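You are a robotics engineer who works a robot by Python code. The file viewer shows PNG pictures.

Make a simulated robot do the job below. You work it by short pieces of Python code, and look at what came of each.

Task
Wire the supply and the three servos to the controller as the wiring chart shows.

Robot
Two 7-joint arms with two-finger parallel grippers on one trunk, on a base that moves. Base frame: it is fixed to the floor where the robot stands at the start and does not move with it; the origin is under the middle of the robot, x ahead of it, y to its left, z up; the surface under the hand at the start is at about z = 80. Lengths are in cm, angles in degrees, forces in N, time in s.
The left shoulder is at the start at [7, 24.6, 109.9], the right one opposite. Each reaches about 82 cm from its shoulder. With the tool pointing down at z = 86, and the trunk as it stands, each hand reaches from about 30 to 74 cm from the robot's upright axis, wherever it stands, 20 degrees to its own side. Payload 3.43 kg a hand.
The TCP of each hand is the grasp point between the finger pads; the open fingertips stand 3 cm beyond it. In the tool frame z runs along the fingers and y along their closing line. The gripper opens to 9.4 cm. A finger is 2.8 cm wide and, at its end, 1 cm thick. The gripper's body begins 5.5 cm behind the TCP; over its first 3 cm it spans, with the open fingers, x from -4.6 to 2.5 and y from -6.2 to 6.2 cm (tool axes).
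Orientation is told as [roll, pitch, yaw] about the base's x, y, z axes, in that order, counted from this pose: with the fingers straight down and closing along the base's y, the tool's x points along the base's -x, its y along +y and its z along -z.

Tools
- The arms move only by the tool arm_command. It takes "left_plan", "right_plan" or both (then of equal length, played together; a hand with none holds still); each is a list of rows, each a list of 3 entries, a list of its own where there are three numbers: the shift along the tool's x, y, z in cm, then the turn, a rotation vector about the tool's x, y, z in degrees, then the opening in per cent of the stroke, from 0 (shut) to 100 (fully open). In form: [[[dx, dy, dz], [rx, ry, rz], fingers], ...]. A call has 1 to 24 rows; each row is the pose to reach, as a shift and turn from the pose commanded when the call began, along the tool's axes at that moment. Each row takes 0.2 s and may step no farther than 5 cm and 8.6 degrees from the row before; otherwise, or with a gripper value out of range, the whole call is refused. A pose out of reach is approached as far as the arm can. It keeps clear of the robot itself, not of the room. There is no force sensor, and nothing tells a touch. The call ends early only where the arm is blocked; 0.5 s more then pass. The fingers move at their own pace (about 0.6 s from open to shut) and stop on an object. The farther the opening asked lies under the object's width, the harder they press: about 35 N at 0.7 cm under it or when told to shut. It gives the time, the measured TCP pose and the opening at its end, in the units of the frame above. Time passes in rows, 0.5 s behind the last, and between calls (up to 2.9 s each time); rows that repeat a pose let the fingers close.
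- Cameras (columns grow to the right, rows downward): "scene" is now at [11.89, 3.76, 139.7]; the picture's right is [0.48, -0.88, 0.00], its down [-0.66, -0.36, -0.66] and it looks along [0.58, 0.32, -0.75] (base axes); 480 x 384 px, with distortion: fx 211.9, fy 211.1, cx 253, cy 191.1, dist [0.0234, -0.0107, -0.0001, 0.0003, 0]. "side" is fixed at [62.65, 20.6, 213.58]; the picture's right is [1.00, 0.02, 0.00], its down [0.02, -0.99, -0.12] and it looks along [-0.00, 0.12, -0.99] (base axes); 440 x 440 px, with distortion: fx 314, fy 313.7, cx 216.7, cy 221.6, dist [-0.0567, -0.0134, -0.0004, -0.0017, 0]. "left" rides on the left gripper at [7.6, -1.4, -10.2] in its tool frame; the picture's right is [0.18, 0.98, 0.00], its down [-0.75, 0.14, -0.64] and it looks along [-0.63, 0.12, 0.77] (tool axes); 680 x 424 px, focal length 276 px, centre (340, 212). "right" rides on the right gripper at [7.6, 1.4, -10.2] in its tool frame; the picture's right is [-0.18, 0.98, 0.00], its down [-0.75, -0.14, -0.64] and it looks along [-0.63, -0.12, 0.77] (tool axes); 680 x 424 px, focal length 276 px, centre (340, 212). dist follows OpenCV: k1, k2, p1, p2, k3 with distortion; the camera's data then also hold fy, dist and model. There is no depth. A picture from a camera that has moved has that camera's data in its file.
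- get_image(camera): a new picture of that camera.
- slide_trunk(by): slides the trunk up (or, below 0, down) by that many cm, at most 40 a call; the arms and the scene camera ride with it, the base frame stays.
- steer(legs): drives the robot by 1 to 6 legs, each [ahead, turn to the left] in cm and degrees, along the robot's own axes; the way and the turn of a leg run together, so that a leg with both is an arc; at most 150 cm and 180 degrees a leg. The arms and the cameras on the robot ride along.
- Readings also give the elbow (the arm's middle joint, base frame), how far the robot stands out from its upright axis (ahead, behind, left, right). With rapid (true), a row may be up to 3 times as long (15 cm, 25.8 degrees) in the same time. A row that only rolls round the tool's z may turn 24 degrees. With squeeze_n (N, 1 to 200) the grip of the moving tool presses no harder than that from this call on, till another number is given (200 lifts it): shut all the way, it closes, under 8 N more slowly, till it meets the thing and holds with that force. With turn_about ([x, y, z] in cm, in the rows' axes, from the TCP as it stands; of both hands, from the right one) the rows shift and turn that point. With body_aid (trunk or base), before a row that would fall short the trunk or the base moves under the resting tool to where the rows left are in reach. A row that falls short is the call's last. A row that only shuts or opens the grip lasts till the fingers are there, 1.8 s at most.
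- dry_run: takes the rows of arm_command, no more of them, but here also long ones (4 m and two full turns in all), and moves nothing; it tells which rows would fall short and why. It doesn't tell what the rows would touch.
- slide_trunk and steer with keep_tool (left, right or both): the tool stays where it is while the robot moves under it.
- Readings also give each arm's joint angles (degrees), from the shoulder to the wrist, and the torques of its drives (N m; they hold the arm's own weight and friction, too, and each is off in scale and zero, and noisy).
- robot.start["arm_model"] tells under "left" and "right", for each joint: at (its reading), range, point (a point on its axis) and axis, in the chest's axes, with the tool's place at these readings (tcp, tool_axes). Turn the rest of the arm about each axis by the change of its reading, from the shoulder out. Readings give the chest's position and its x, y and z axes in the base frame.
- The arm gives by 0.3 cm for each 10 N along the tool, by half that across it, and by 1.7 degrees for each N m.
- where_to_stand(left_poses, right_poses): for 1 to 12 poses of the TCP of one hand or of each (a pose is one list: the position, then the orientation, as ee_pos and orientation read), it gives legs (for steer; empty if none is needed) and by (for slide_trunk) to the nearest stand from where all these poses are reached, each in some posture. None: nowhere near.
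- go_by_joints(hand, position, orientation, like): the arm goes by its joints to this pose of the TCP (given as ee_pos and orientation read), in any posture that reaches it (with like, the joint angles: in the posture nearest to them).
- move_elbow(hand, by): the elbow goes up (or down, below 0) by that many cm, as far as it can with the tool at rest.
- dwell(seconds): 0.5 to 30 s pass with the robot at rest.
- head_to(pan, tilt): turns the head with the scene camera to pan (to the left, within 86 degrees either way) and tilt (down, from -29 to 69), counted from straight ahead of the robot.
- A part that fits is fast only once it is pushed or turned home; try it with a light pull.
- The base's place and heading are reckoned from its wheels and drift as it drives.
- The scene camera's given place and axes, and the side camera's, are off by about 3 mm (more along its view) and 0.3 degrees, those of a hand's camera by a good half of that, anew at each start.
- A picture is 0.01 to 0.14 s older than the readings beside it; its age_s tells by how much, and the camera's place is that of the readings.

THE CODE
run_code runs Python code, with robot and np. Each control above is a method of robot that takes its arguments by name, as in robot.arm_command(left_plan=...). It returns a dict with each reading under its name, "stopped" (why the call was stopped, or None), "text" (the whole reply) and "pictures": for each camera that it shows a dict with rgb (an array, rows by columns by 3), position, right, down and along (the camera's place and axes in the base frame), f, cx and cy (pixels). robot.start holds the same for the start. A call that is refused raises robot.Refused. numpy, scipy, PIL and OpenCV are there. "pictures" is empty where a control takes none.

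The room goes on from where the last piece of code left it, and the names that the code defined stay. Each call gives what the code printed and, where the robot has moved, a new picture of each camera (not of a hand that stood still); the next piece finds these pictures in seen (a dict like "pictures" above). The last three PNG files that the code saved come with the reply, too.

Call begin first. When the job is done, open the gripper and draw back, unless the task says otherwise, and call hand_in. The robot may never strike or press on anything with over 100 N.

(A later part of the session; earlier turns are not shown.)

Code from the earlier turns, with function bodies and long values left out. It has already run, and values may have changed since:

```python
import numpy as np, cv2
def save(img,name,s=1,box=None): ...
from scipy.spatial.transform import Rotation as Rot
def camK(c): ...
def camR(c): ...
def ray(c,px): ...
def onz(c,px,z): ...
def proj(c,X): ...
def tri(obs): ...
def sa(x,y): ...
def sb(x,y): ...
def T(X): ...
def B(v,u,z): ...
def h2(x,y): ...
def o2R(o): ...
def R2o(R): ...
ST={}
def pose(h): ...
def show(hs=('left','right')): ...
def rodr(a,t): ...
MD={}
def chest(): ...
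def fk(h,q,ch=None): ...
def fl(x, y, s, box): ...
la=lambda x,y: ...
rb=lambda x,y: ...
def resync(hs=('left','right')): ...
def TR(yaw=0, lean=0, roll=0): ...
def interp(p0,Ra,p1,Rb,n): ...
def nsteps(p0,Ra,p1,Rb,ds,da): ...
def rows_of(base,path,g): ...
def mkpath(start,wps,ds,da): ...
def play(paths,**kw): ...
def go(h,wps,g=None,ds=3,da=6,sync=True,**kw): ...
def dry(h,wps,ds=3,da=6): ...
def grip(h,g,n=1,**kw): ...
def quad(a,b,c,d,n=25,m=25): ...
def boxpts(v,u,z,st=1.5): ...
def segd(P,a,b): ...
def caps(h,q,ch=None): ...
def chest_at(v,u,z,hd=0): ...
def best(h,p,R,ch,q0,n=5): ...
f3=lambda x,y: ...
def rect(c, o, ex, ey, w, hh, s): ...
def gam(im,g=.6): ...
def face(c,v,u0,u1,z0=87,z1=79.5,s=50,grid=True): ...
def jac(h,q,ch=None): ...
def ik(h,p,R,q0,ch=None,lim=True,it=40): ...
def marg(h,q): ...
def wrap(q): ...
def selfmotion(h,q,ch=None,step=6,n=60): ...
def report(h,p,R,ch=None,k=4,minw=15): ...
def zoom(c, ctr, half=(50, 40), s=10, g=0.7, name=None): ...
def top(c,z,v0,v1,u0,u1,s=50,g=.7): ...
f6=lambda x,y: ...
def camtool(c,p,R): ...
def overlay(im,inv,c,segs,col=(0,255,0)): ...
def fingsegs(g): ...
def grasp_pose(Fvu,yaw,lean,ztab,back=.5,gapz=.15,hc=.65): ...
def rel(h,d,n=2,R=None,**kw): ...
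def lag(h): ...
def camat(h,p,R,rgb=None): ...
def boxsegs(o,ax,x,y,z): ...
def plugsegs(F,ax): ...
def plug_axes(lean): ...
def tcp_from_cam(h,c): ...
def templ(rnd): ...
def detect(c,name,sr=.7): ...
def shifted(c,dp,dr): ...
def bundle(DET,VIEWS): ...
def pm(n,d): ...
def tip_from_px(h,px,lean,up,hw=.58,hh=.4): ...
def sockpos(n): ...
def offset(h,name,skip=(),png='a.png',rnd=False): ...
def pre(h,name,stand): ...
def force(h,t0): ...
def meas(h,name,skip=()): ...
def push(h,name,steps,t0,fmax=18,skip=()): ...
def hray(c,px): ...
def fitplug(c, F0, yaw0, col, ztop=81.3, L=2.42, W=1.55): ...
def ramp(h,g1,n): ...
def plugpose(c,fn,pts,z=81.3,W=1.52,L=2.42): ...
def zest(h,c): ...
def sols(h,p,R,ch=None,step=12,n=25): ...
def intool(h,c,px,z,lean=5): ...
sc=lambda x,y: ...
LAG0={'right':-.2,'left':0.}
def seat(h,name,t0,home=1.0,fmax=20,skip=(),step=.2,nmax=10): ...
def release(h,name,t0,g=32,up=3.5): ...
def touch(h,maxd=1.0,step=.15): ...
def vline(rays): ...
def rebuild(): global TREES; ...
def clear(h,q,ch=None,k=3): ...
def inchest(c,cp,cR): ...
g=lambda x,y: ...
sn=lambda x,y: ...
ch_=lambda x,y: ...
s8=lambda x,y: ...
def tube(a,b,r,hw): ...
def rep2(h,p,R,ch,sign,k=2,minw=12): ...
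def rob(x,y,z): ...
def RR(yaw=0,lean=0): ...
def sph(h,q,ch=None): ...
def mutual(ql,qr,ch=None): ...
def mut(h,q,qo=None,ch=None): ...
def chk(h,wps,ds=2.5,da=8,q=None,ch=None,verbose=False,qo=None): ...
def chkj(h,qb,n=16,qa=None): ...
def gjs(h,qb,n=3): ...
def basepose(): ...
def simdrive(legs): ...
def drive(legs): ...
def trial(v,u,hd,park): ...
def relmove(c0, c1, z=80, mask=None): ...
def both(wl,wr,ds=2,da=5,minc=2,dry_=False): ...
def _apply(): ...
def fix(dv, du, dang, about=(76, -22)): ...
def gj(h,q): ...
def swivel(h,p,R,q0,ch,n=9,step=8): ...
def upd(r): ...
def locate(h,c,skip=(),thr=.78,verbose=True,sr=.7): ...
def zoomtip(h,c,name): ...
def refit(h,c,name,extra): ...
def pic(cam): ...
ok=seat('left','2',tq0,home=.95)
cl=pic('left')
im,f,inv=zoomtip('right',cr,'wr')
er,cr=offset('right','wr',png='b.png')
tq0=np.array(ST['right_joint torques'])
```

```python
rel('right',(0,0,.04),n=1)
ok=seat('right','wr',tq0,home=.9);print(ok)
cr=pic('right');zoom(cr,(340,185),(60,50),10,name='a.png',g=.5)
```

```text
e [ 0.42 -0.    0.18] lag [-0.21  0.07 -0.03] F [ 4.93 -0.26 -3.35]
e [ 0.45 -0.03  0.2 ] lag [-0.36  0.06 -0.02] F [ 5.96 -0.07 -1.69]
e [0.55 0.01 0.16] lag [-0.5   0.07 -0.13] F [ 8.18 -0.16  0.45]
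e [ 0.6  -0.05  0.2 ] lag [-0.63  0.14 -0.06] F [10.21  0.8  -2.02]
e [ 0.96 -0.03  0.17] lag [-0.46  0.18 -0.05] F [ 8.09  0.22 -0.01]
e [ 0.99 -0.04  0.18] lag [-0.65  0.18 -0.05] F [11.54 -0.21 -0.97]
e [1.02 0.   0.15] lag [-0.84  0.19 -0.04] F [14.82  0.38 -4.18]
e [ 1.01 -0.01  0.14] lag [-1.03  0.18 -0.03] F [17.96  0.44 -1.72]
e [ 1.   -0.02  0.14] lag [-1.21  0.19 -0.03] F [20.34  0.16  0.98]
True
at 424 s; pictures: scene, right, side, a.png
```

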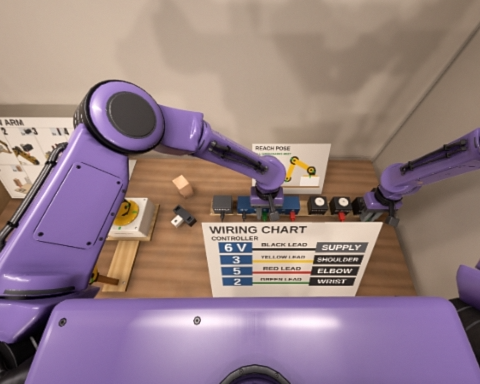

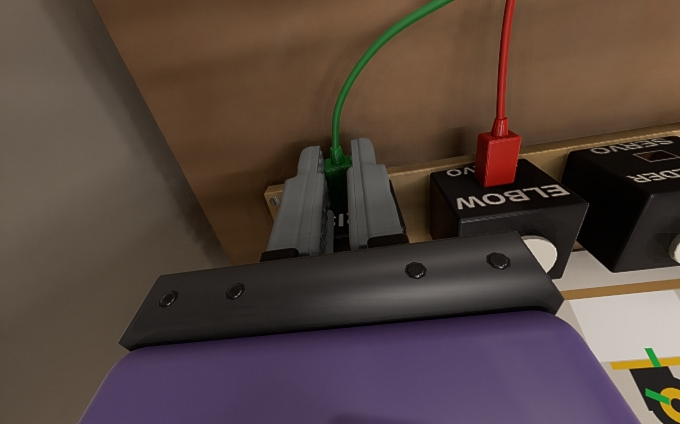

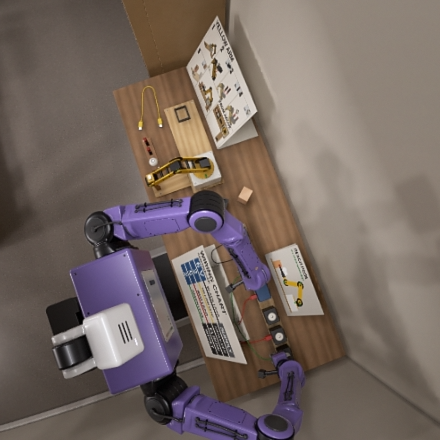

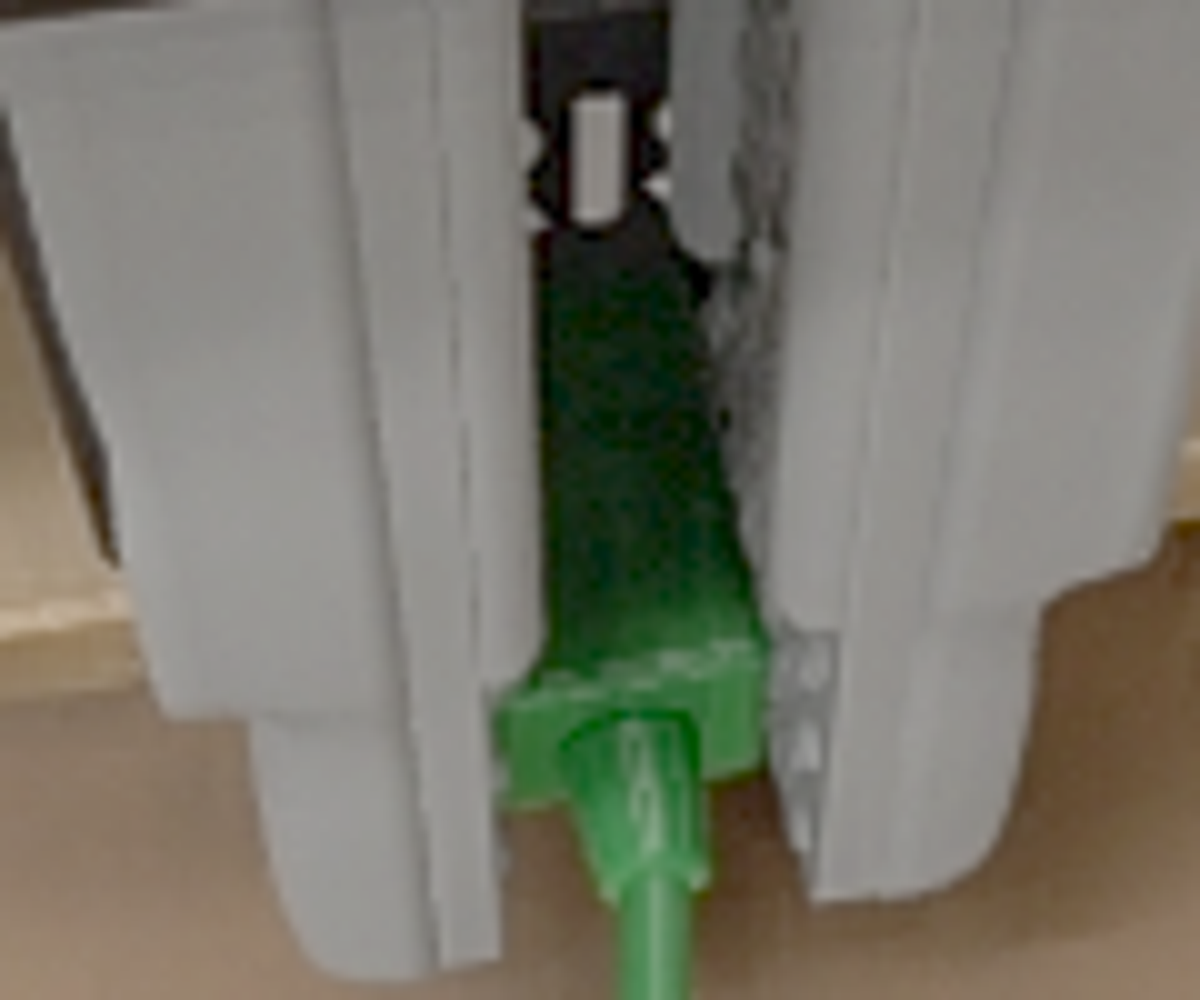

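```python
release('right','wr',tq0,g=32)
cr=pic('right');cl=pic('left');sd=pic('side');show()
save(np.hstack([gam(cl['rgb'][::-1,::-1].copy(),.7),gam(cr['rgb'][::-1,::-1].copy(),.7)]),'a.png',1.3)
save(sd['rgb'],'b.png',5,(180,220,320,400))
```

```text
step -1.4215237730841515 e [ 1.03 -0.02  0.15] lag [ 0.15  0.19 -0.08] [-0.5   0.4  -0.43] F [0.74 1.37 0.86] gap 1.51
step 0.5 e [1.02 0.01 0.15] lag [-0.34  0.18 -0.07] [-0.4   0.5  -0.44] F [ 5.09 -0.43 -0.15] gap 1.51
step -0.3 e [ 1.01 -0.    0.15] lag [-0.05  0.19 -0.08] [-0.4   0.5  -0.34] F [ 1.74 -0.12 -0.05] gap 1.51
left vuz [ 74.21 -13.26  89.35] ori [-0.2   7.8  -0.35] gap 2.97 elb [ 68.26   8.82 132.16] q [107.6  -9.   41.1  87.8 -36.4 -52.3  80.7]
right vuz [ 74.12 -48.77  89.55] ori [ 0.4   5.3  -0.05] gap 2.98 elb [ 62.6  -47.95 139.02] q [129.5  28.8  -9.2 108.5 -24.2 -28.    9.4]
base [ 33.66  -9.8  125.53] 0.5500000000000007 t 428.1 stopped None
at 428 s; pictures: scene, right, side, a.png, b.png
```

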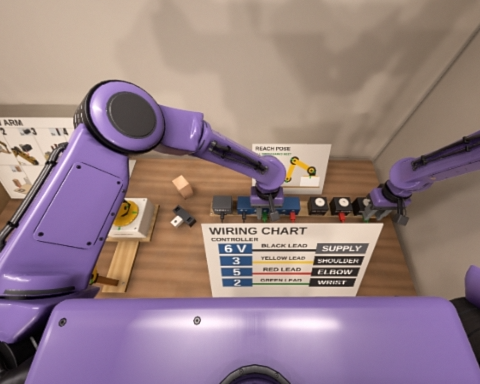

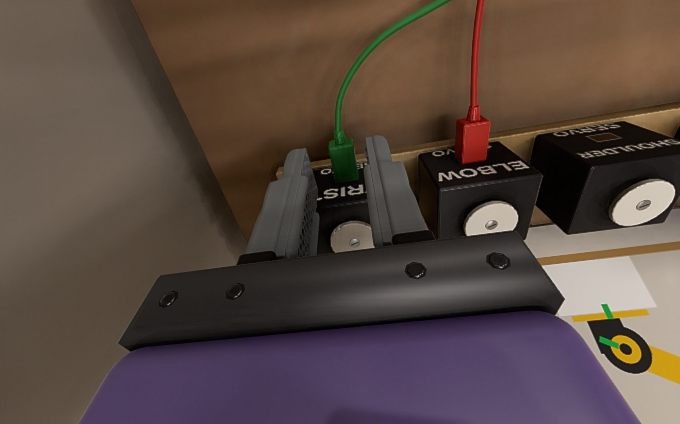

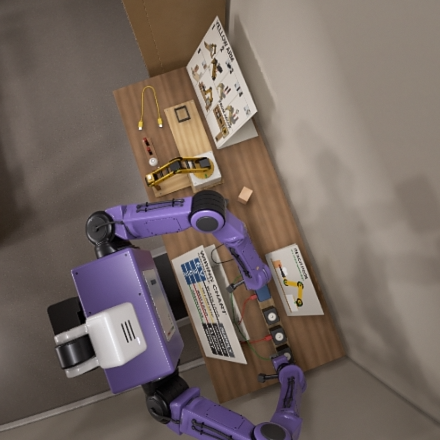

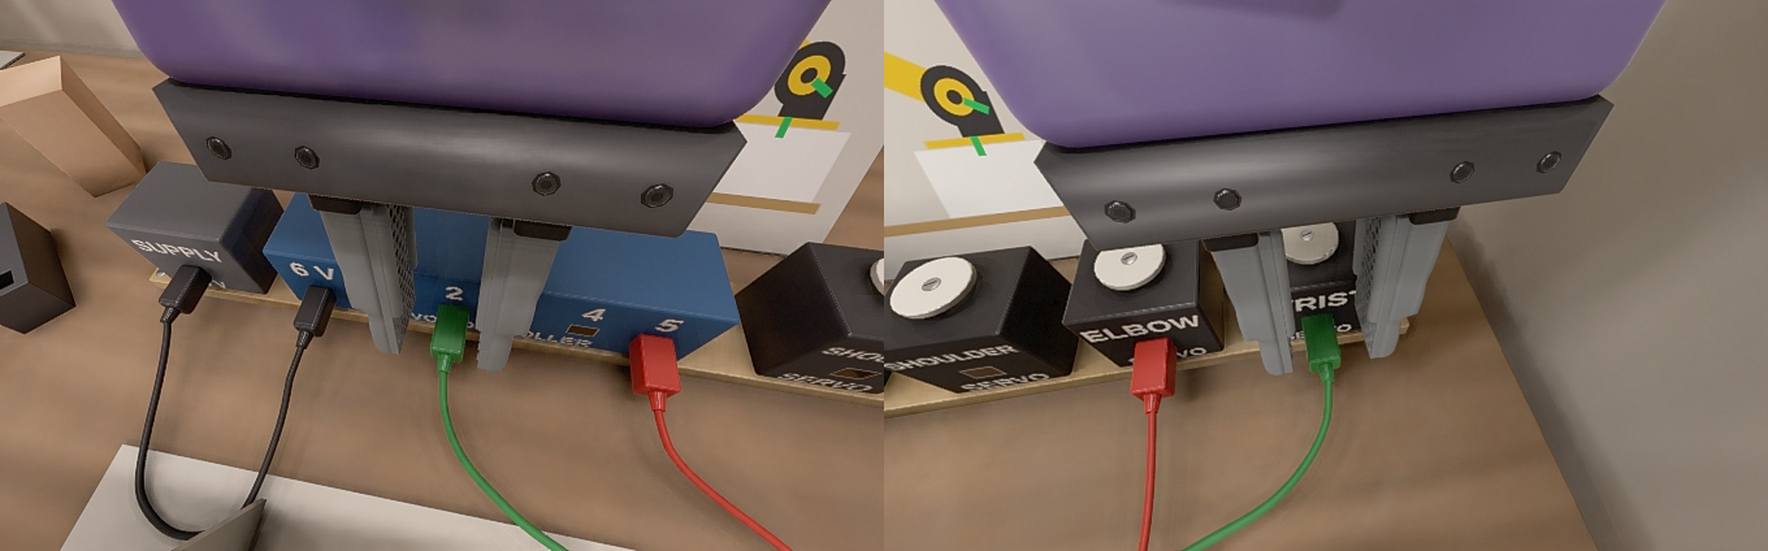

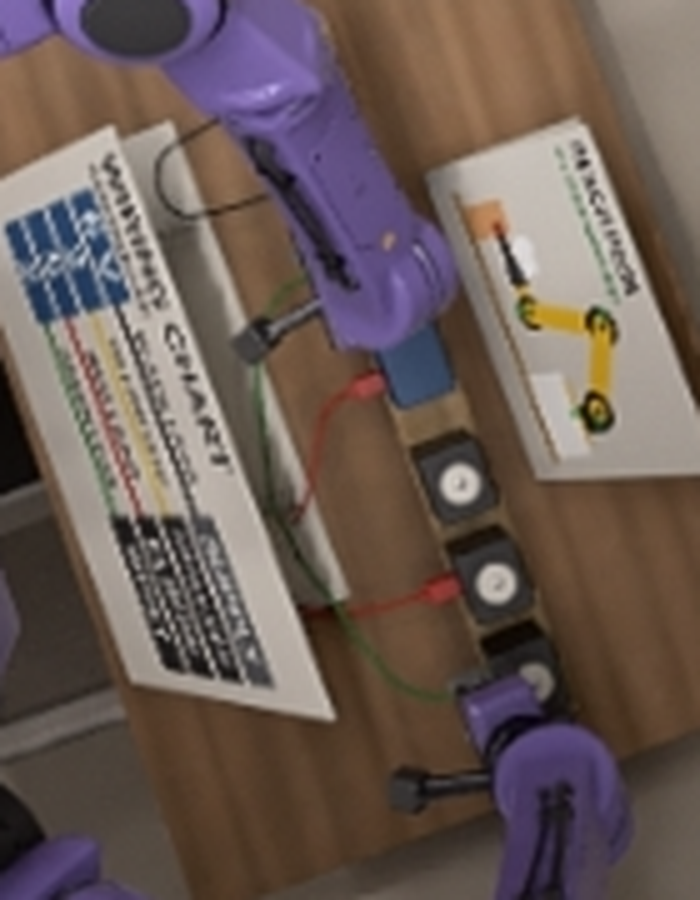

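```python
wl=[(B(76,-13,94),TR(0,8)),(B(79,-9,102),TR(0,4)),(B(82,2,115),TR(0,0))];wr=[(B(76,-48.5,94),TR(0,5)),(B(79,-44,102),TR(0,3)),(B(82,-22,115),TR(0,0))]
if both(wl,wr): show()
ql0=np.array(ST['left_joint angles']);qr0=np.array(ST['right_joint angles'])
import io,contextlib
def quiet(fn,*a,**k):
    with contextlib.redirect_stdout(io.StringIO()): return fn(*a,**k)
def trial2(v,u,hd):
    ch=chest_at(v,u,125.6,hd);print('--- base',v,u,hd)
    pF,RF=grasp_pose((63.1,60.1),-100,8,80,.75);pN,RN=grasp_pose((54.55,62.0),-112,5,80,.5)
    c,qF=chk('left',[(pF+[0,0,15],RF),(pF,RF)],q=ql0,ch=ch,qo=qr0)
    c,qH=chk('left',[(pF+[0,0,6],RF),(B(72,65,95),TR(-80,8))],q=qF,ch=ch,qo=qr0)
    c,qN=chk('right',[(pN+B(-8,0,15),RN),(pN+B(0,0,6),RN),(pN,RN)],q=qr0,ch=ch,qo=qH)
for a in[(12,75,-30),(15,70,-25),(18,66,-20),(12,68,-20),(17,60,-15)]:trial2(*a)
```

```text
both (4.1, 'cam', 'chart', 'left') arms (9.8, 'body2', 'body2') err 0.0 marg {'left': 15, 'right': 14} minq6 {'left': 54, 'right': 30} span 24.0 35.5
   left [140  23  44 101 -24 -79  72] elb [ 59.79  24.59 145.14]
   right [156   1  20 103   7 -64  42] elb [ 55.38 -33.53 150.91]
left vuz [ 82.32   1.77 115.14] ori [ 0.1   0.2  -0.15] gap 2.97 elb [ 60.04  24.4  145.43] q [139.3  22.3  44.2 100.5 -23.2 -79.4  71.5]
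right vuz [ 82.04 -21.99 114.72] ori [-0.3   0.2   0.05] gap 2.98 elb [ 55.44 -32.78 151.12] q [155.9   0.1  19.3 103.5   7.2 -63.7  41.7]
base [ 33.67  -9.8  125.67] 0.5500000000000007 t 433.0 stopped None
--- base 12 75 -30
chk left (-5.4, 'elbow', 'cupb') arms (9.6, 'body2', 'body2') err 0.0 marg 34 minq6 66 q [ 91  17  47  78 -63 -66   5] elb [ 58.16  84.41 123.86]
chk left (-5.8, 'elbow', 'cupb') arms (16.0, 'wrist', 'body2') err 0.0 marg 42 minq6 68 q [103  26  48  75 -45 -80  11] elb [ 58.87  88.67 129.7 ]
chk right (1.7, 'body2', 'tray') arms (4.6, 'body1', 'wrist') err 0.0 marg 1 minq6 34 q [ 94 -22  37  67 -40 -46 163] elb [ 34.73  47.77 125.23]
--- base 15 70 -25
chk left (-7.2, 'elbow', 'cupb') arms (9.4, 'body2', 'body2') err 0.0 marg 33 minq6 64 q [ 93  18  46  87 -68 -64   9] elb [ 60.3   83.86 124.83]
chk left (-7.2, 'elbow', 'cupb') arms (14.8, 'wrist', 'fing') err 0.0 marg 42 minq6 66 q [106  27  47  85 -49 -77  13] elb [ 60.34  88.63 130.92]
chk right (1.5, 'body2', 'tray') arms (4.3, 'body1', 'wrist') err 0.78 marg 0 minq6 30 q [ 99 -22  35  77 -43 -38 172] elb [ 39.96  45.15 127.48]
--- base 18 66 -20
chk left (-7.2, 'elbow', 'cupb') arms (9.3, 'body2', 'body2') err 0.0 marg 33 minq6 63 q [ 94  18  45  94 -73 -63  12] elb [ 61.9   83.48 125.37]
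chk left (-7.3, 'elbow', 'cupb') arms (13.6, 'wrist', 'fing') err 0.0 marg 42 minq6 65 q [108  27  47  92 -52 -76  15] elb [ 61.38  88.56 131.72]
chk right (0.9, 'body2', 'tray') arms (3.3, 'body2', 'wrist') err 2.88 marg 0 minq6 26 q [104 -22  34  84 -39 -31 172] elb [ 44.85  43.4  129.36]
--- base 12 68 -20
chk left (-2.8, 'elbow', 'cupb') arms (9.3, 'body2', 'body2') err 0.0 marg 34 minq6 67 q [ 90  15  49  79 -65 -67   0] elb [ 55.63  84.08 123.53]
chk left (-3.7, 'fore1', 'cupb') arms (13.7, 'wrist', 'fing') err 0.0 marg 39 minq6 68 q [101  22  51  73 -47 -81   6] elb [ 55.84  87.27 129.07]
chk right (1.6, 'body2', 'tray') arms (4.5, 'body1', 'wrist') err 0.37 marg 0 minq6 32 q [ 98 -22  34  72 -39 -40 172] elb [ 39.07  45.33 126.95]
--- base 17 60 -15
chk left (-5.9, 'elbow', 'cupb') arms (9.5, 'body2', 'body2') err 0.0 marg 33 minq6 63 q [ 94  22  45  96 -76 -63   7] elb [ 59.19  83.28 125.29]
chk left (-5.8, 'elbow', 'cupb') arms (15.5, 'wrist', 'body1') err 0.0 marg 41 minq6 65 q [107  30  48  91 -54 -76   8] elb [ 58.17  87.24 131.31]
chk right (0.3, 'body2', 'tray') arms (2.6, 'body2', 'wrist') err 4.71 marg 0 minq6 29 q [100 -22  35  79 -35 -34 172] elb [ 45.91  39.64 127.88]
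at 433 s; pictures: scene, right, left, side
```

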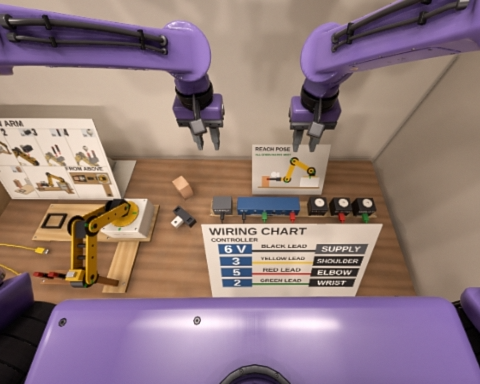

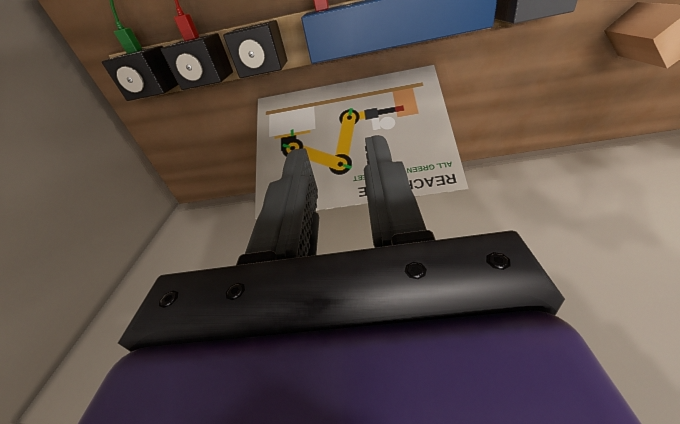

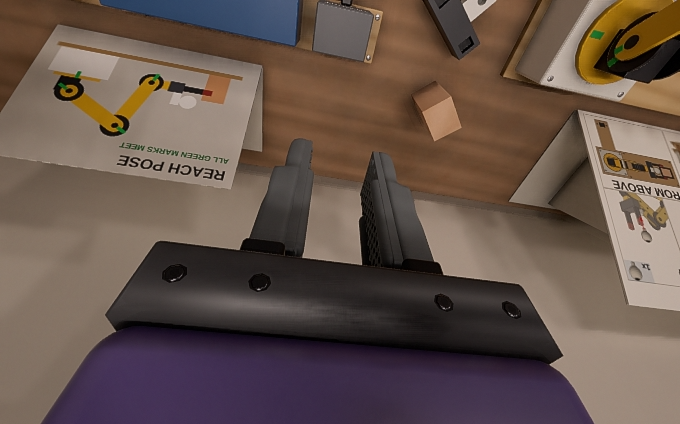

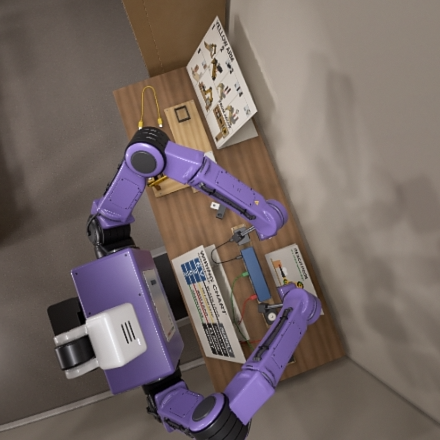

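```python
qlT=np.array([150,-10,18,105,13,-51,39.]);qrT=np.array([146,6,26,107,-12,-55,56.])
def path_eval(h,wps,q,ch,qo):
    st=fk(h,q,ch)[:2];w=[];mm=999;me=0;mu=[]
    for p,R in mkpath(st,wps,4,12):
        q,e=ik(h,p,R,q,ch);me=max(me,e);mm=min(mm,marg(h,q));w.append(clear(h,q,ch,1)[0]);mu.append(mut(h,q,qo,ch)[0])
    return q,min(w),min(mu),round(mm),round(me,1)
pF,RF=grasp_pose((63.1,60.1),-100,8,80,.75);pN,RN=grasp_pose((54.55,62.0),-112,5,80,.5)
for v,u,hd in[(12,75,-30),(12,80,-35),(15,80,-35),(10,82,-40),(14,85,-45),(18,88,-50),(15,75,-35),(18,78,-40)]:
    ch=chest_at(v,u,125.6,hd)
    qF,a,b,m,e=path_eval('left',[(pF+[0,0,15],RF),(pF,RF)],qlT,ch,qrT)
    qH,a2,b2,m2,e2=path_eval('left',[(pF+[0,0,6],RF),(B(72,62,95),TR(-85,8))],qF,ch,qrT)
    qN,a3,b3,m3,e3=path_eval('right',[(pN+B(-8,0,15),RN),(pN+B(0,0,6),RN),(pN,RN)],qrT,ch,qH)
    print((v,u,hd),'L',a,m,e,np.round(qF).astype(int),a2,m2,e2,'\n     R',a3,b3,m3,e3,np.round(qN).astype(int))
```

```text
(12, 75, -30) L (1.9, 'body2', 'tray') 15 0.0 [104  -5  15  78 -25 -42 -18] (0.7, 'elbow', 'cupb') 19 0.0 
     R (1.7, 'body2', 'tray') 4.4 1 0.0 [ 94 -21  37  67 -42 -46 163]
(12, 80, -35) L (1.9, 'body2', 'tray') 15 0.0 [102  -5  15  73 -22 -45 -16] (-0.5, 'elbow', 'cupb') 19 0.0 
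     R (1.7, 'body2', 'tray') 4.4 1 0.0 [ 94 -22  35  63 -35 -47 153]
(15, 80, -35) L (0.6, 'elbow', 'cupb') 15 0.0 [105  -8  15  79 -23 -42 -13] (-1.8, 'elbow', 'cupb') 16 0.0 
     R (1.7, 'body2', 'tray') 4.4 1 0.0 [ 99 -22  33  73 -37 -40 155]
(10, 82, -40) L (1.9, 'body2', 'tray') 16 0.0 [102   0  14  71 -21 -46 -18] (-0.0, 'elbow', 'cupb') 24 0.0 
     R (1.7, 'body2', 'tray') 4.4 1 0.0 [ 80 -22  49  45 -47 -63 151]
(14, 85, -45) L (-0.0, 'elbow', 'cupb') 15 0.0 [105  -1  12  79 -20 -42 -13] (-2.5, 'elbow', 'cupb') 23 0.0 
     R (1.7, 'body2', 'tray') 4.4 1 0.0 [ 87 -22  42  56 -42 -55 148]
(18, 88, -50) L (-1.7, 'elbow', 'cupb') 16 0.0 [107  -3  11  84 -19 -38  -8] (-3.2, 'elbow', 'cupb') 21 0.0 
     R (1.7, 'body2', 'tray') 4.4 1 0.0 [ 91 -22  39  63 -41 -51 144]
(15, 75, -35) L (1.9, 'body2', 'tray') 15 0.0 [109  -4  12  90 -27 -34 -15] (-0.1, 'elbow', 'cupb') 20 0.0 
     R (1.7, 'body2', 'tray') 4.5 1 0.0 [ 92 -21  42  70 -51 -49 169]
(18, 78, -40) L (0.8, 'elbow', 'cupb') 15 0.0 [111  -6  11  94 -26 -30 -11] (-0.7, 'elbow', 'cupb') 18 0.0 
     R (1.7, 'body2', 'tray') 4.5 1 0.0 [ 96 -22  40  75 -50 -44 165]
at 433 s; pictures: none, as the robot has not moved
```

```python
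pN2,RN2=grasp_pose((57.3,65.1),-50,5,80,.5);pN2l,RN2l=grasp_pose((57.3,65.1),-50,0,80,0);pNl,RNl=grasp_pose((54.55,62.0),-112,0,80,0)
for v,u,hd in[(17.6,53.3,5),(17.6,53.3,12),(14,53.3,12),(17.6,58,5),(14,58,8)]:
    ch=chest_at(v,u,125.6,hd);qRp,_=ik('right',ch[0]+ch[1]@[45,-22,-14],TR(hd,0),qrT,ch)
    q1,a,b,m,e=path_eval('left',[(pNl+[0,0,15],RNl),(pNl,RNl),(pN2l,RN2l)],qlT,ch,qRp);print((v,u,hd),'L N',a,b,m,e,np.round(q1).astype(int))
    qF,a,b,m,e=path_eval('left',[(pN2l+[0,0,6],RN2l),(pF+[0,0,6],RF),(pF,RF)],q1,ch,qRp);print('     L F',a,b,m,e,np.round(qF).astype(int))
    qH,a,b,m,e=path_eval('left',[(pF+[0,0,6],RF),(B(73,69,95),TR(-60,8))],qF,ch,qRp);print('     L H',a,b,m,e,np.round(qH).astype(int))
    qN,a,b,m,e=path_eval('right',[(pN2+B(-3,-8,15),RN2),(pN2+B(0,0,6),RN2),(pN2,RN2)],qRp,ch,qH);print('     R N',a,b,m,e,np.round(qN).astype(int))
```

```text
(17.6, 53.3, 5) L N (2.1, 'body2', 'tray') 16.5 6 0.0 [115 -17  14 104 -27 -12  -1]
     L F (1.9, 'body2', 'tray') 13.8 8 0.0 [106 -15  22  83 -40 -40 -29]
     L H (3.9, 'body2', 'tray') 13.8 9 0.0 [113  -5  22  70 -14 -63 -13]
     R N (3.3, 'body2', 'tray') 3.6 1 0.0 [ 99 -21  36  77 -41 -41 139]
(17.6, 53.3, 12) L N (2.1, 'body2', 'tray') 11.8 2 0.0 [113 -21  18  98 -26 -19  -2]
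     L F (1.9, 'body2', 'tray') 9.1 3 0.0 [102 -20  26  75 -38 -46 -32]
     L H (3.9, 'body2', 'tray') 9.1 4 0.0 [107 -12  26  58 -13 -71 -13]
     R N (3.3, 'body2', 'tray') 3.6 1 0.0 [107 -22  27  85 -28 -29 131]
(14, 53.3, 12) L N (2.1, 'body2', 'tray') 10.4 5 0.0 [110 -18  18  89 -25 -26  -3]
     L F (1.9, 'body2', 'tray') 8.6 4 0.0 [ 97 -19  27  63 -35 -53 -36]
     L H (3.9, 'body2', 'tray') 8.6 5 0.0 [ 97 -15  27  38 -10 -82 -14]
     R N (3.3, 'body2', 'tray') 2.8 1 0.0 [105 -22  23  79 -18 -33 121]
(17.6, 58, 5) L N (2.1, 'body2', 'tray') 12.1 1 0.0 [114 -22  17 100 -26 -16   6]
     L F (1.9, 'body2', 'tray') 9.8 3 0.0 [103 -19  26  77 -38 -45 -25]
     L H (3.2, 'fore1', 'cupb') 9.8 5 0.0 [111  -9  26  66 -14 -67  -8]
     R N (3.3, 'body2', 'tray') 3.6 2 0.0 [106 -21  28  87 -33 -30 129]
(14, 58, 8) L N (2.1, 'body2', 'tray') 8.8 2 0.0 [110 -21  18  90 -22 -25   1]
     L F (1.9, 'body2', 'tray') 7.6 1 0.0 [ 96 -22  26  62 -32 -54 -33]
     L H (3.9, 'body2', 'tray') 7.6 2 0.0 [100 -15  26  42  -9 -80 -10]
     R N (3.3, 'body2', 'tray') 3.6 1 0.0 [107 -22  21  83 -14 -29 113]
at 433 s; pictures: none, as the robot has not moved
```

```python
def ik(h,p,R,q0,ch=None,lim=True,it=40):
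    m=MD[h];q=np.array(q0,float);lo=m['rng'][:,0]+.5;hi=m['rng'][:,1]-.5;lo[1]=min(-15,q[1])
    for i in range(it):
        a,b,pts,axs,J=jac(h,q,ch)
        e=np.concatenate([p-a,Rot.from_matrix(R@b.T).as_rotvec()*30])
        if np.linalg.norm(e)<.01:break
        dq=np.degrees(J.T@np.linalg.solve(J@J.T+.3*np.eye(6),e))
        if lim:
            bad=((q+dq<lo)|(q+dq>hi))
            if bad.any():
                J=J*(~bad);dq=np.degrees(J.T@np.linalg.solve(J@J.T+.3*np.eye(6),e))
        q=q+dq*min(1,20/(np.abs(dq).max()+1e-9))
        if lim:q=np.clip(q,lo,hi)
    return q,float(np.linalg.norm(e))
for v,u,hd in[(17.6,53.3,5),(17.6,53.3,10),(17.6,56,7),(15,56,8)]:
    ch=chest_at(v,u,125.6,hd);qRp,_=ik('right',ch[0]+ch[1]@[45,-22,-14],TR(hd,0),qrT,ch)
    q1,a,b,m,e=path_eval('left',[(pNl+[0,0,15],RNl),(pNl,RNl),(pN2l,RN2l)],qlT,ch,qRp);print((v,u,hd),'L N',a,b,m,e,np.round(q1).astype(int))
    qF,a,b,m,e=path_eval('left',[(pN2l+[0,0,6],RN2l),(pF+[0,0,6],RF),(pF,RF)],q1,ch,qRp);print('     L F',a,b,m,e,np.round(qF).astype(int),T(fk('left',qF,ch)[2][3]))
    qH,a,b,m,e=path_eval('left',[(pF+[0,0,6],RF),(B(73,69,95),TR(-60,8))],qF,ch,qRp);print('     L H',a,b,m,e,np.round(qH).astype(int),clear('left',qH,ch,1))
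    qN,a,b,m,e=path_eval('right',[(pN2+B(-3,-8,15),RN2),(pN2+B(0,0,6),RN2),(pN2,RN2)],qRp,ch,qH);print('     R N',a,b,m,e,np.round(qN).astype(int),T(fk('right',qN,ch)[2][3]))
```

```text
(17.6, 53.3, 5) L N (2.1, 'body2', 'tray') 16.5 8 0.0 [114 -15  15 104 -38 -14   9]
     L F (1.9, 'body2', 'tray') 13.8 10 0.0 [104 -11  27  83 -47 -43 -24] [ 50.87  74.02 129.77]
     L H (3.6, 'fore1', 'cupb') 13.8 13 0.0 [112  -1  27  70 -20 -66  -9] [(3.6, 'fore1', 'cupb')]
     R N (3.3, 'body2', 'tray') 3.6 8 0.0 [ 94 -14  43  77 -54 -48 146] [ 53.41  40.94 125.16]
(17.6, 53.3, 10) L N (2.1, 'body2', 'tray') 13.1 9 0.0 [112 -14  20 100 -44 -21  14]
     L F (1.9, 'body2', 'tray') 10.4 11 0.0 [100 -12  32  77 -50 -50 -24] [ 49.09  75.95 127.76]
     L H (3.4, 'fore1', 'cupb') 10.4 12 0.0 [107  -5  33  62 -23 -72  -7] [(3.4, 'fore1', 'cupb')]
     R N (3.3, 'body2', 'tray') 3.6 9 0.0 [100 -14  36  83 -48 -39 145] [ 54.45  43.74 127.91]
(17.6, 56, 7) L N (2.1, 'body2', 'tray') 12.7 8 0.0 [112 -14  21 100 -48 -21  21]
     L F (1.9, 'body2', 'tray') 10.2 11 0.0 [ 99 -12  34  77 -51 -52 -19] [ 50.31  77.36 127.43]
     L H (1.8, 'fore1', 'cupb') 10.2 13 0.0 [107  -3  35  64 -25 -72  -3] [(1.8, 'fore1', 'cupb')]
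     R N (3.3, 'body2', 'tray') 3.6 8 0.0 [101 -14  36  85 -49 -38 142] [ 53.85  44.51 128.47]
(15, 56, 8) L N (2.1, 'body2', 'tray') 11.0 8 0.0 [110 -15  21  94 -37 -25  11]
     L F (1.9, 'body2', 'tray') 9.2 8 0.0 [ 97 -15  32  69 -44 -54 -27] [ 47.16  76.44 126.28]
     L H (3.7, 'fore1', 'cupb') 9.2 10 0.0 [102  -9  33  51 -19 -77  -7] [(3.7, 'fore1', 'cupb')]
     R N (3.3, 'body2', 'tray') 3.6 9 0.0 [101 -14  33  81 -42 -38 136] [ 51.63  44.79 128.3 ]
at 433 s; pictures: none, as the robot has not moved
```

```python
drive([[-29.6,0]])
r=upd(robot.move_elbow(hand='left',by=6));resync()
if both([(rob(43,15,111),RR(0,0))],[(rob(44,-14,111),RR(0,0))]):
    show();v,u,hd=basepose()
    drive([[0,90-hd],[52.5-u,0]])
    v,u,hd=basepose();drive([[0,7-hd]])
    v,u,hd=basepose();drive([[(16-v)/np.cos(np.radians(7)),0]])
    show();cs=pic('scene');save(top(cs,80.3,40,95,95,20,14),'a.png')
```

```text
drive (11.4, 'body1', 'chart', 'right') base 21.9 end [  4.1 -10.1   0.6]
base [ 3.96 -9.81  0.65] None
both (13.5, 'body2', 'chart', 'right') arms (10.5, 'body2', 'body2') err 0.0 marg {'left': 9, 'right': 12} minq6 {'left': 51, 'right': 52} span 24.8 29.0
   left [161  -2  16 118   8 -51  33] elb [ 22.99  13.24 152.28]
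   right [158   1  18 115   3 -52  38] elb [ 24.74 -33.93 151.69]
left vuz [ 46.93   5.52 110.83] ori [0.   0.1  0.65] gap 2.97 elb [ 23.35  13.22 152.08] q [160.8  -1.5  15.6 117.6   8.1 -50.9  32.6]
right vuz [ 48.07 -23.59 110.99] ori [-0.4  -0.1   0.75] gap 2.98 elb [ 24.52 -33.97 151.58] q [158.3   0.8  18.5 115.    3.  -52.5  38.4]
base [  3.96  -9.81 125.9 ] 0.6500000000000021 t 438.2 stopped None
drive (11.3, 'body2', 'chart', 'right') base 22.2 end [ 4.  52.5 90. ]
base [ 5.05 53.35 89.05] None
drive (11.6, 'body2', 'cupb', 'right') base 28.3 end [ 5.1 53.3  7. ]
base [ 5.14 53.13  7.35] None
drive (3.2, 'body2', 'cupb', 'left') base 18.1 end [16.  54.5  7.4]
NOT DRIVEN
left vuz [ 45.76  73.32 110.95] ori [0.   0.3  7.55] gap 2.97 elb [ 20.99  78.55 152.06] q [160.9  -1.6  15.7 117.7   8.2 -51.   32.7]
right vuz [ 50.39  44.73 111.01] ori [-0.3  -0.1   7.55] gap 2.98 elb [ 28.1   31.62 151.87] q [158.3   0.7  18.4 115.1   3.  -52.4  38.3]
base [  5.14  53.13 125.82] 7.350000000000001 t 449.5 stopped None
at 450 s; pictures: scene, right, left, side, a.png
```

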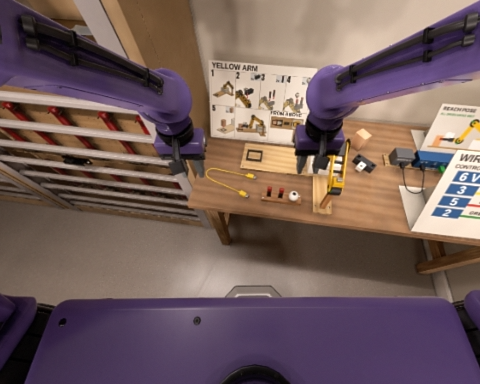

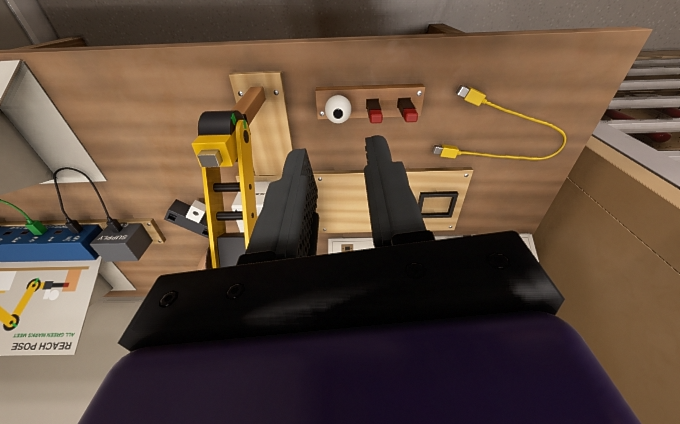

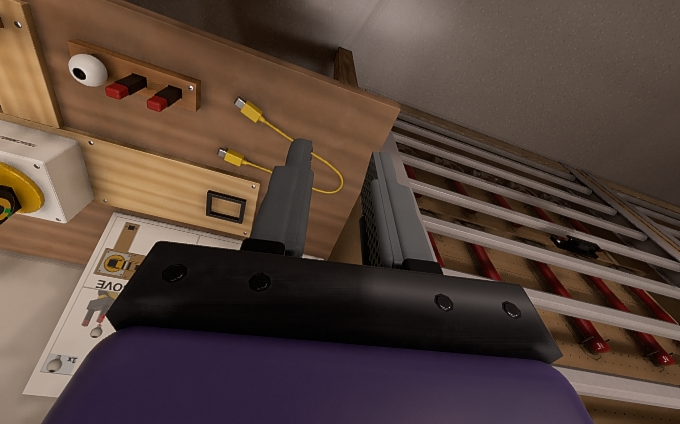

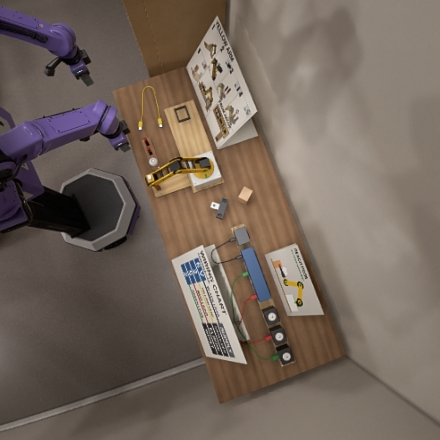

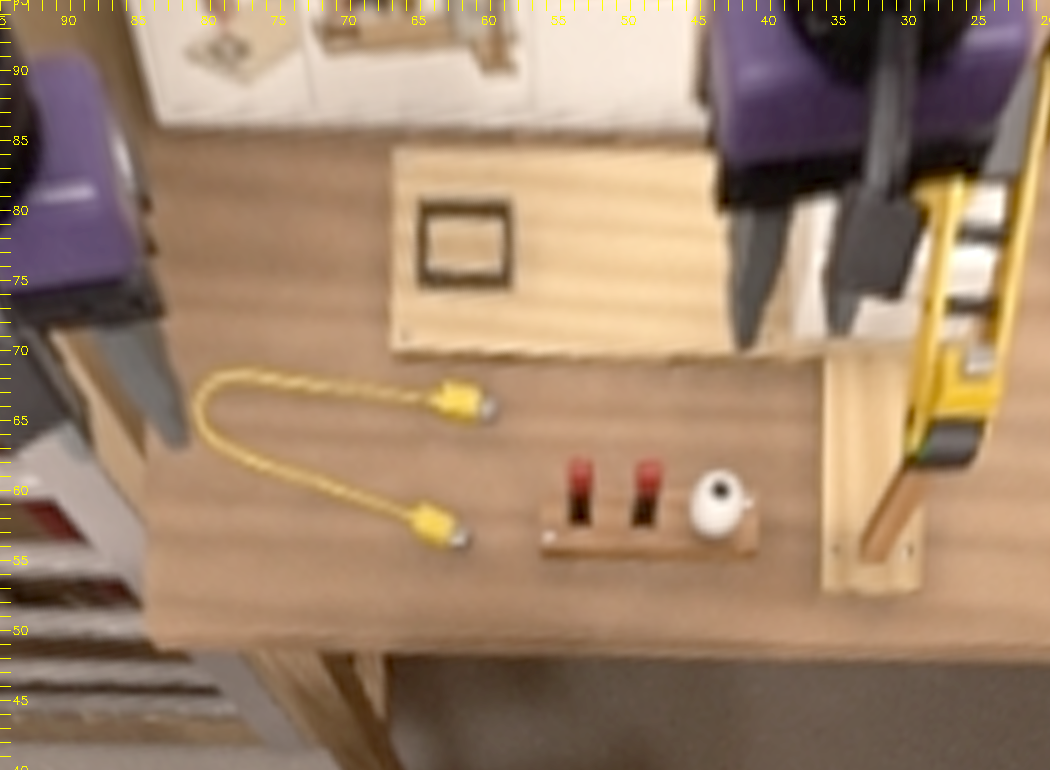

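```python
cr=pic('right');cl=pic('left');save(np.vstack([top(cr,80.4,44,76,90,30,18),top(cl,80.4,44,76,90,30,18)]),'a.png')
```

```text
at 450 s; pictures: a.png
```

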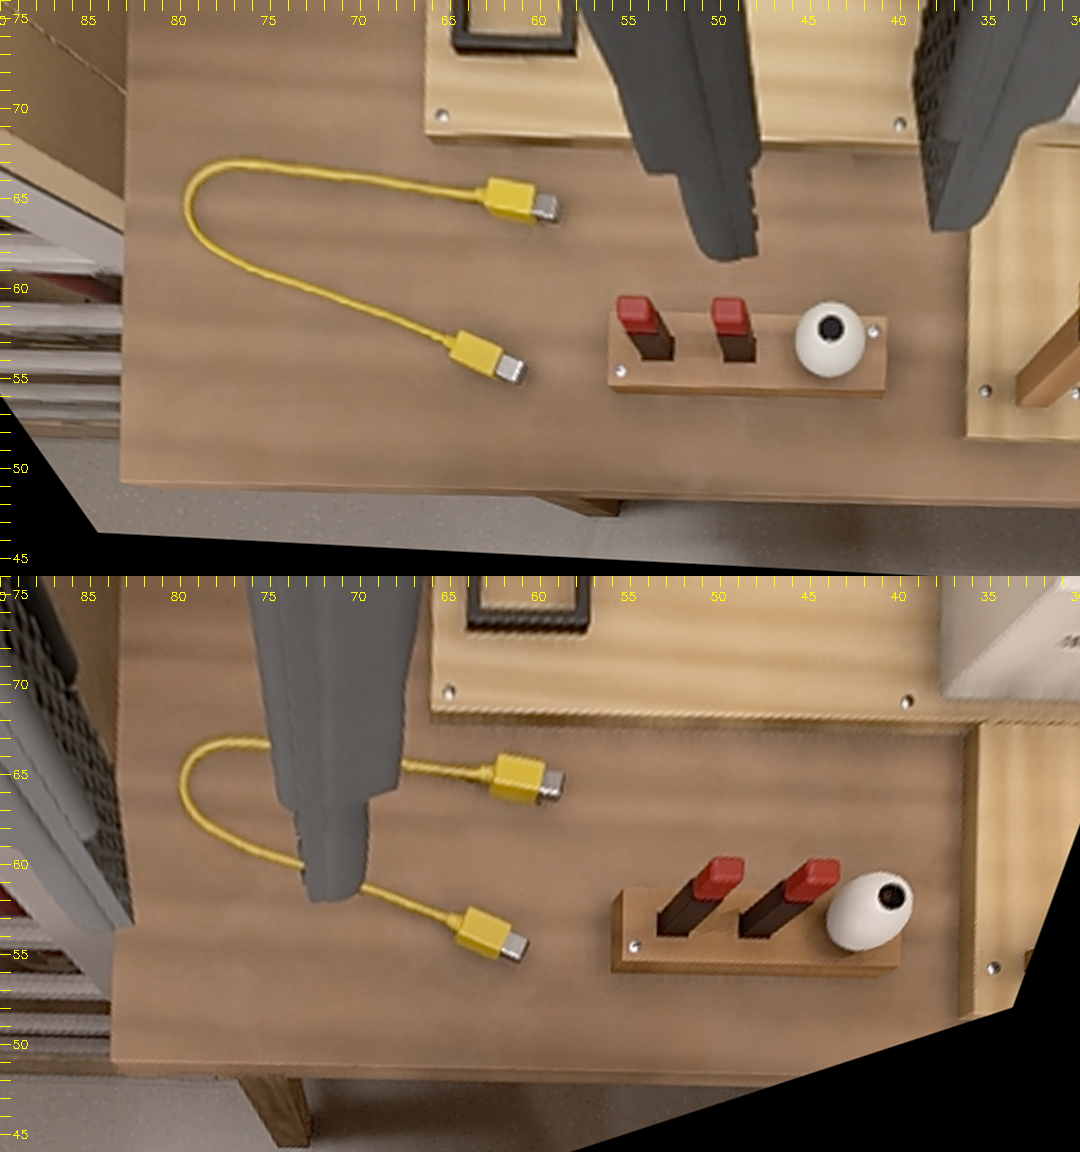

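```python
fix(1.0,0,-1.08,about=(55,60));print(basepose())
if both([(rob(44,9,107),RR(-30,0))],[(rob(43,-15,113),RR(0,0))]):
    v,u,hd=basepose();drive([[(16-v)/np.cos(np.radians(7)),7-hd]]);show()
    cl=pic('left');save(top(cl,81.3,48,70,82,54,36),'a.png')
```

```text
[ 4.28 52.18  8.43]
both (13.4, 'body2', 'toy', 'right') arms (10.4, 'body2', 'body1') err 0.0 marg {'left': 11, 'right': 8} minq6 {'left': 47, 'right': 53} span 24.8 28.3
   left [150  -3  24 112  -2 -47  16] elb [ 24.39  76.96 149.49]
   right [162   3  18 117   4 -55  38] elb [ 26.14  29.78 152.57]
drive (10.2, 'body1', 'cupb', 'left') base 18.5 end [16.  53.8  7. ]
base [16.07 53.61  6.93] None
left vuz [ 58.69  67.98 106.9 ] ori [  0.3    0.   -23.17] gap 2.97 elb [ 36.6   78.02 149.62] q [150.5  -3.5  24.4 111.8  -1.9 -47.   16.2]
right vuz [ 60.66  43.65 112.88] ori [-0.3   0.1   7.03] gap 2.98 elb [ 37.15  30.9  152.46] q [162.5   2.9  17.6 117.3   3.6 -55.1  38.1]
base [ 16.07  53.61 125.79] 6.93 t 453.8 stopped None
at 454 s; pictures: scene, right, left, side, a.png
```

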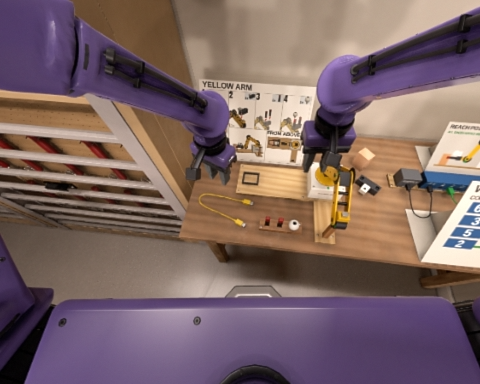

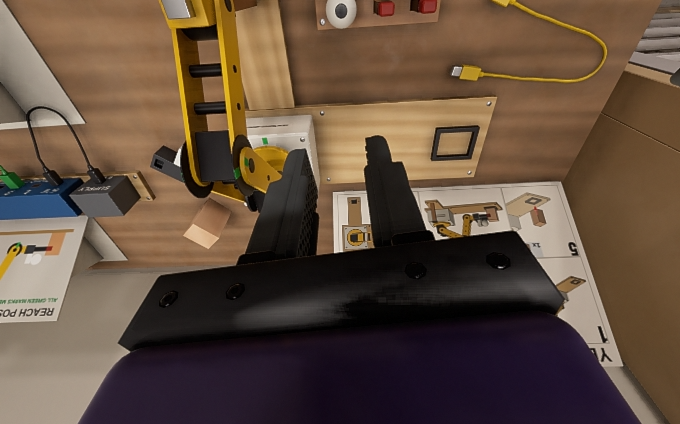

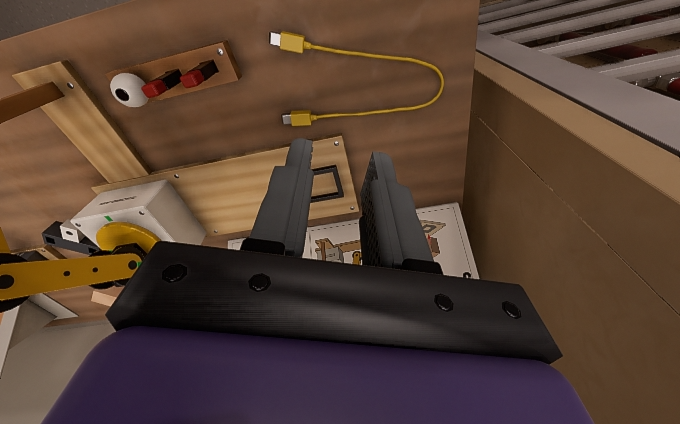

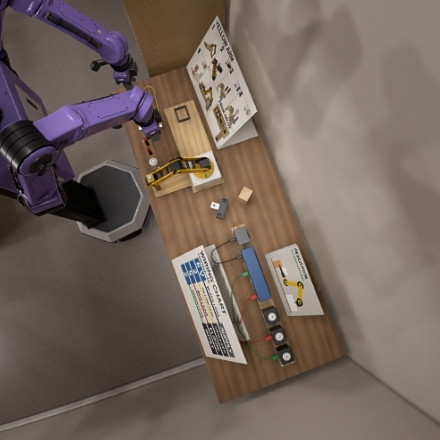

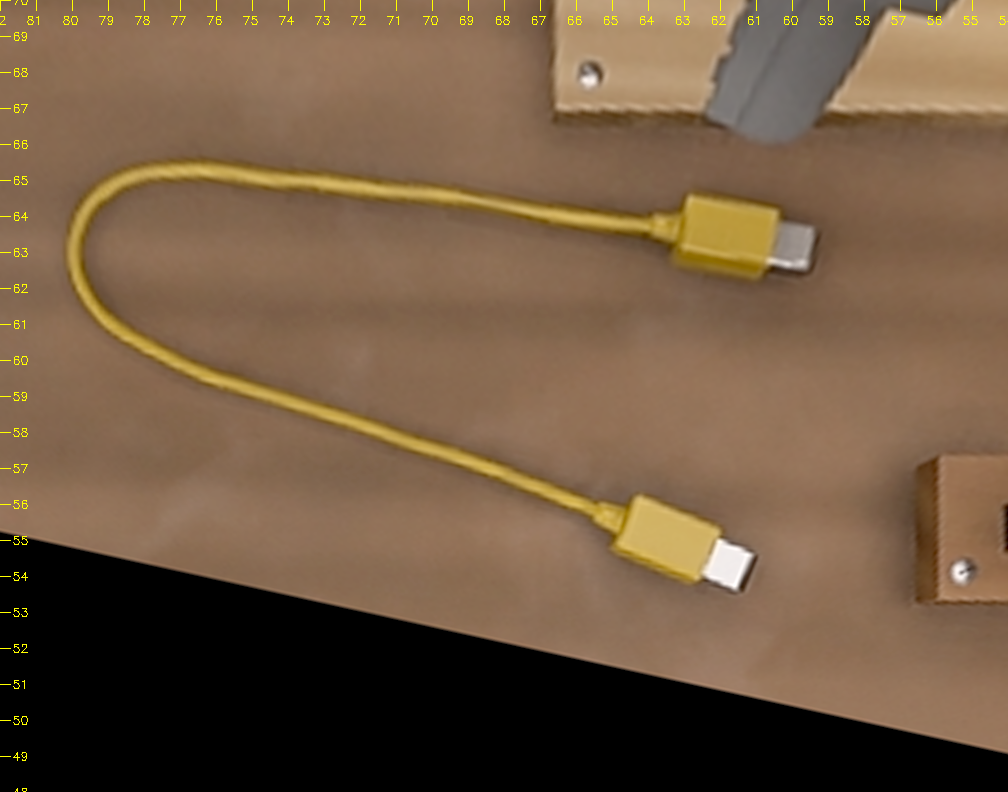

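```python
R=TR(-112,0)
w=[(B(57,66,98),TR(-80,0)),(B(55.1,63.6,90),R),(B(55.1,63.6,85),R)]
c,q=chk('left',w+[(B(55.1,63.6,83.25),R),(B(56.3,66,83.6),TR(-50,0))])
if c>1.5:
    go('left',w,g=32,ds=1.5,da=7);cl=pic('left');show(['left'])
    save(fitplug(cl,(54.6,62.3),-112,(255,0,0)),'a.png');zoom(cl,(340,175),(110,80),5,name='b.png')
```

```text
chk left (2.4, 'body2', 'tray') arms (9.7, 'wrist', 'body1') err 0.01 marg 8 minq6 19 q [113 -15  18 100 -35 -19   7] elb [ 47.59  74.11 134.  ]
left vuz [54.91 63.42 85.09] ori [  -0.1     0.   -111.97] gap 2.97 elb [ 47.4   75.06 134.61] q [113.7 -11.7  24.2 101.8 -48.9 -24.9 -38.8]
base [ 16.06  53.62 125.81] 6.93 t 458.1 stopped None
at 458 s; pictures: scene, left, side, a.png, b.png
```

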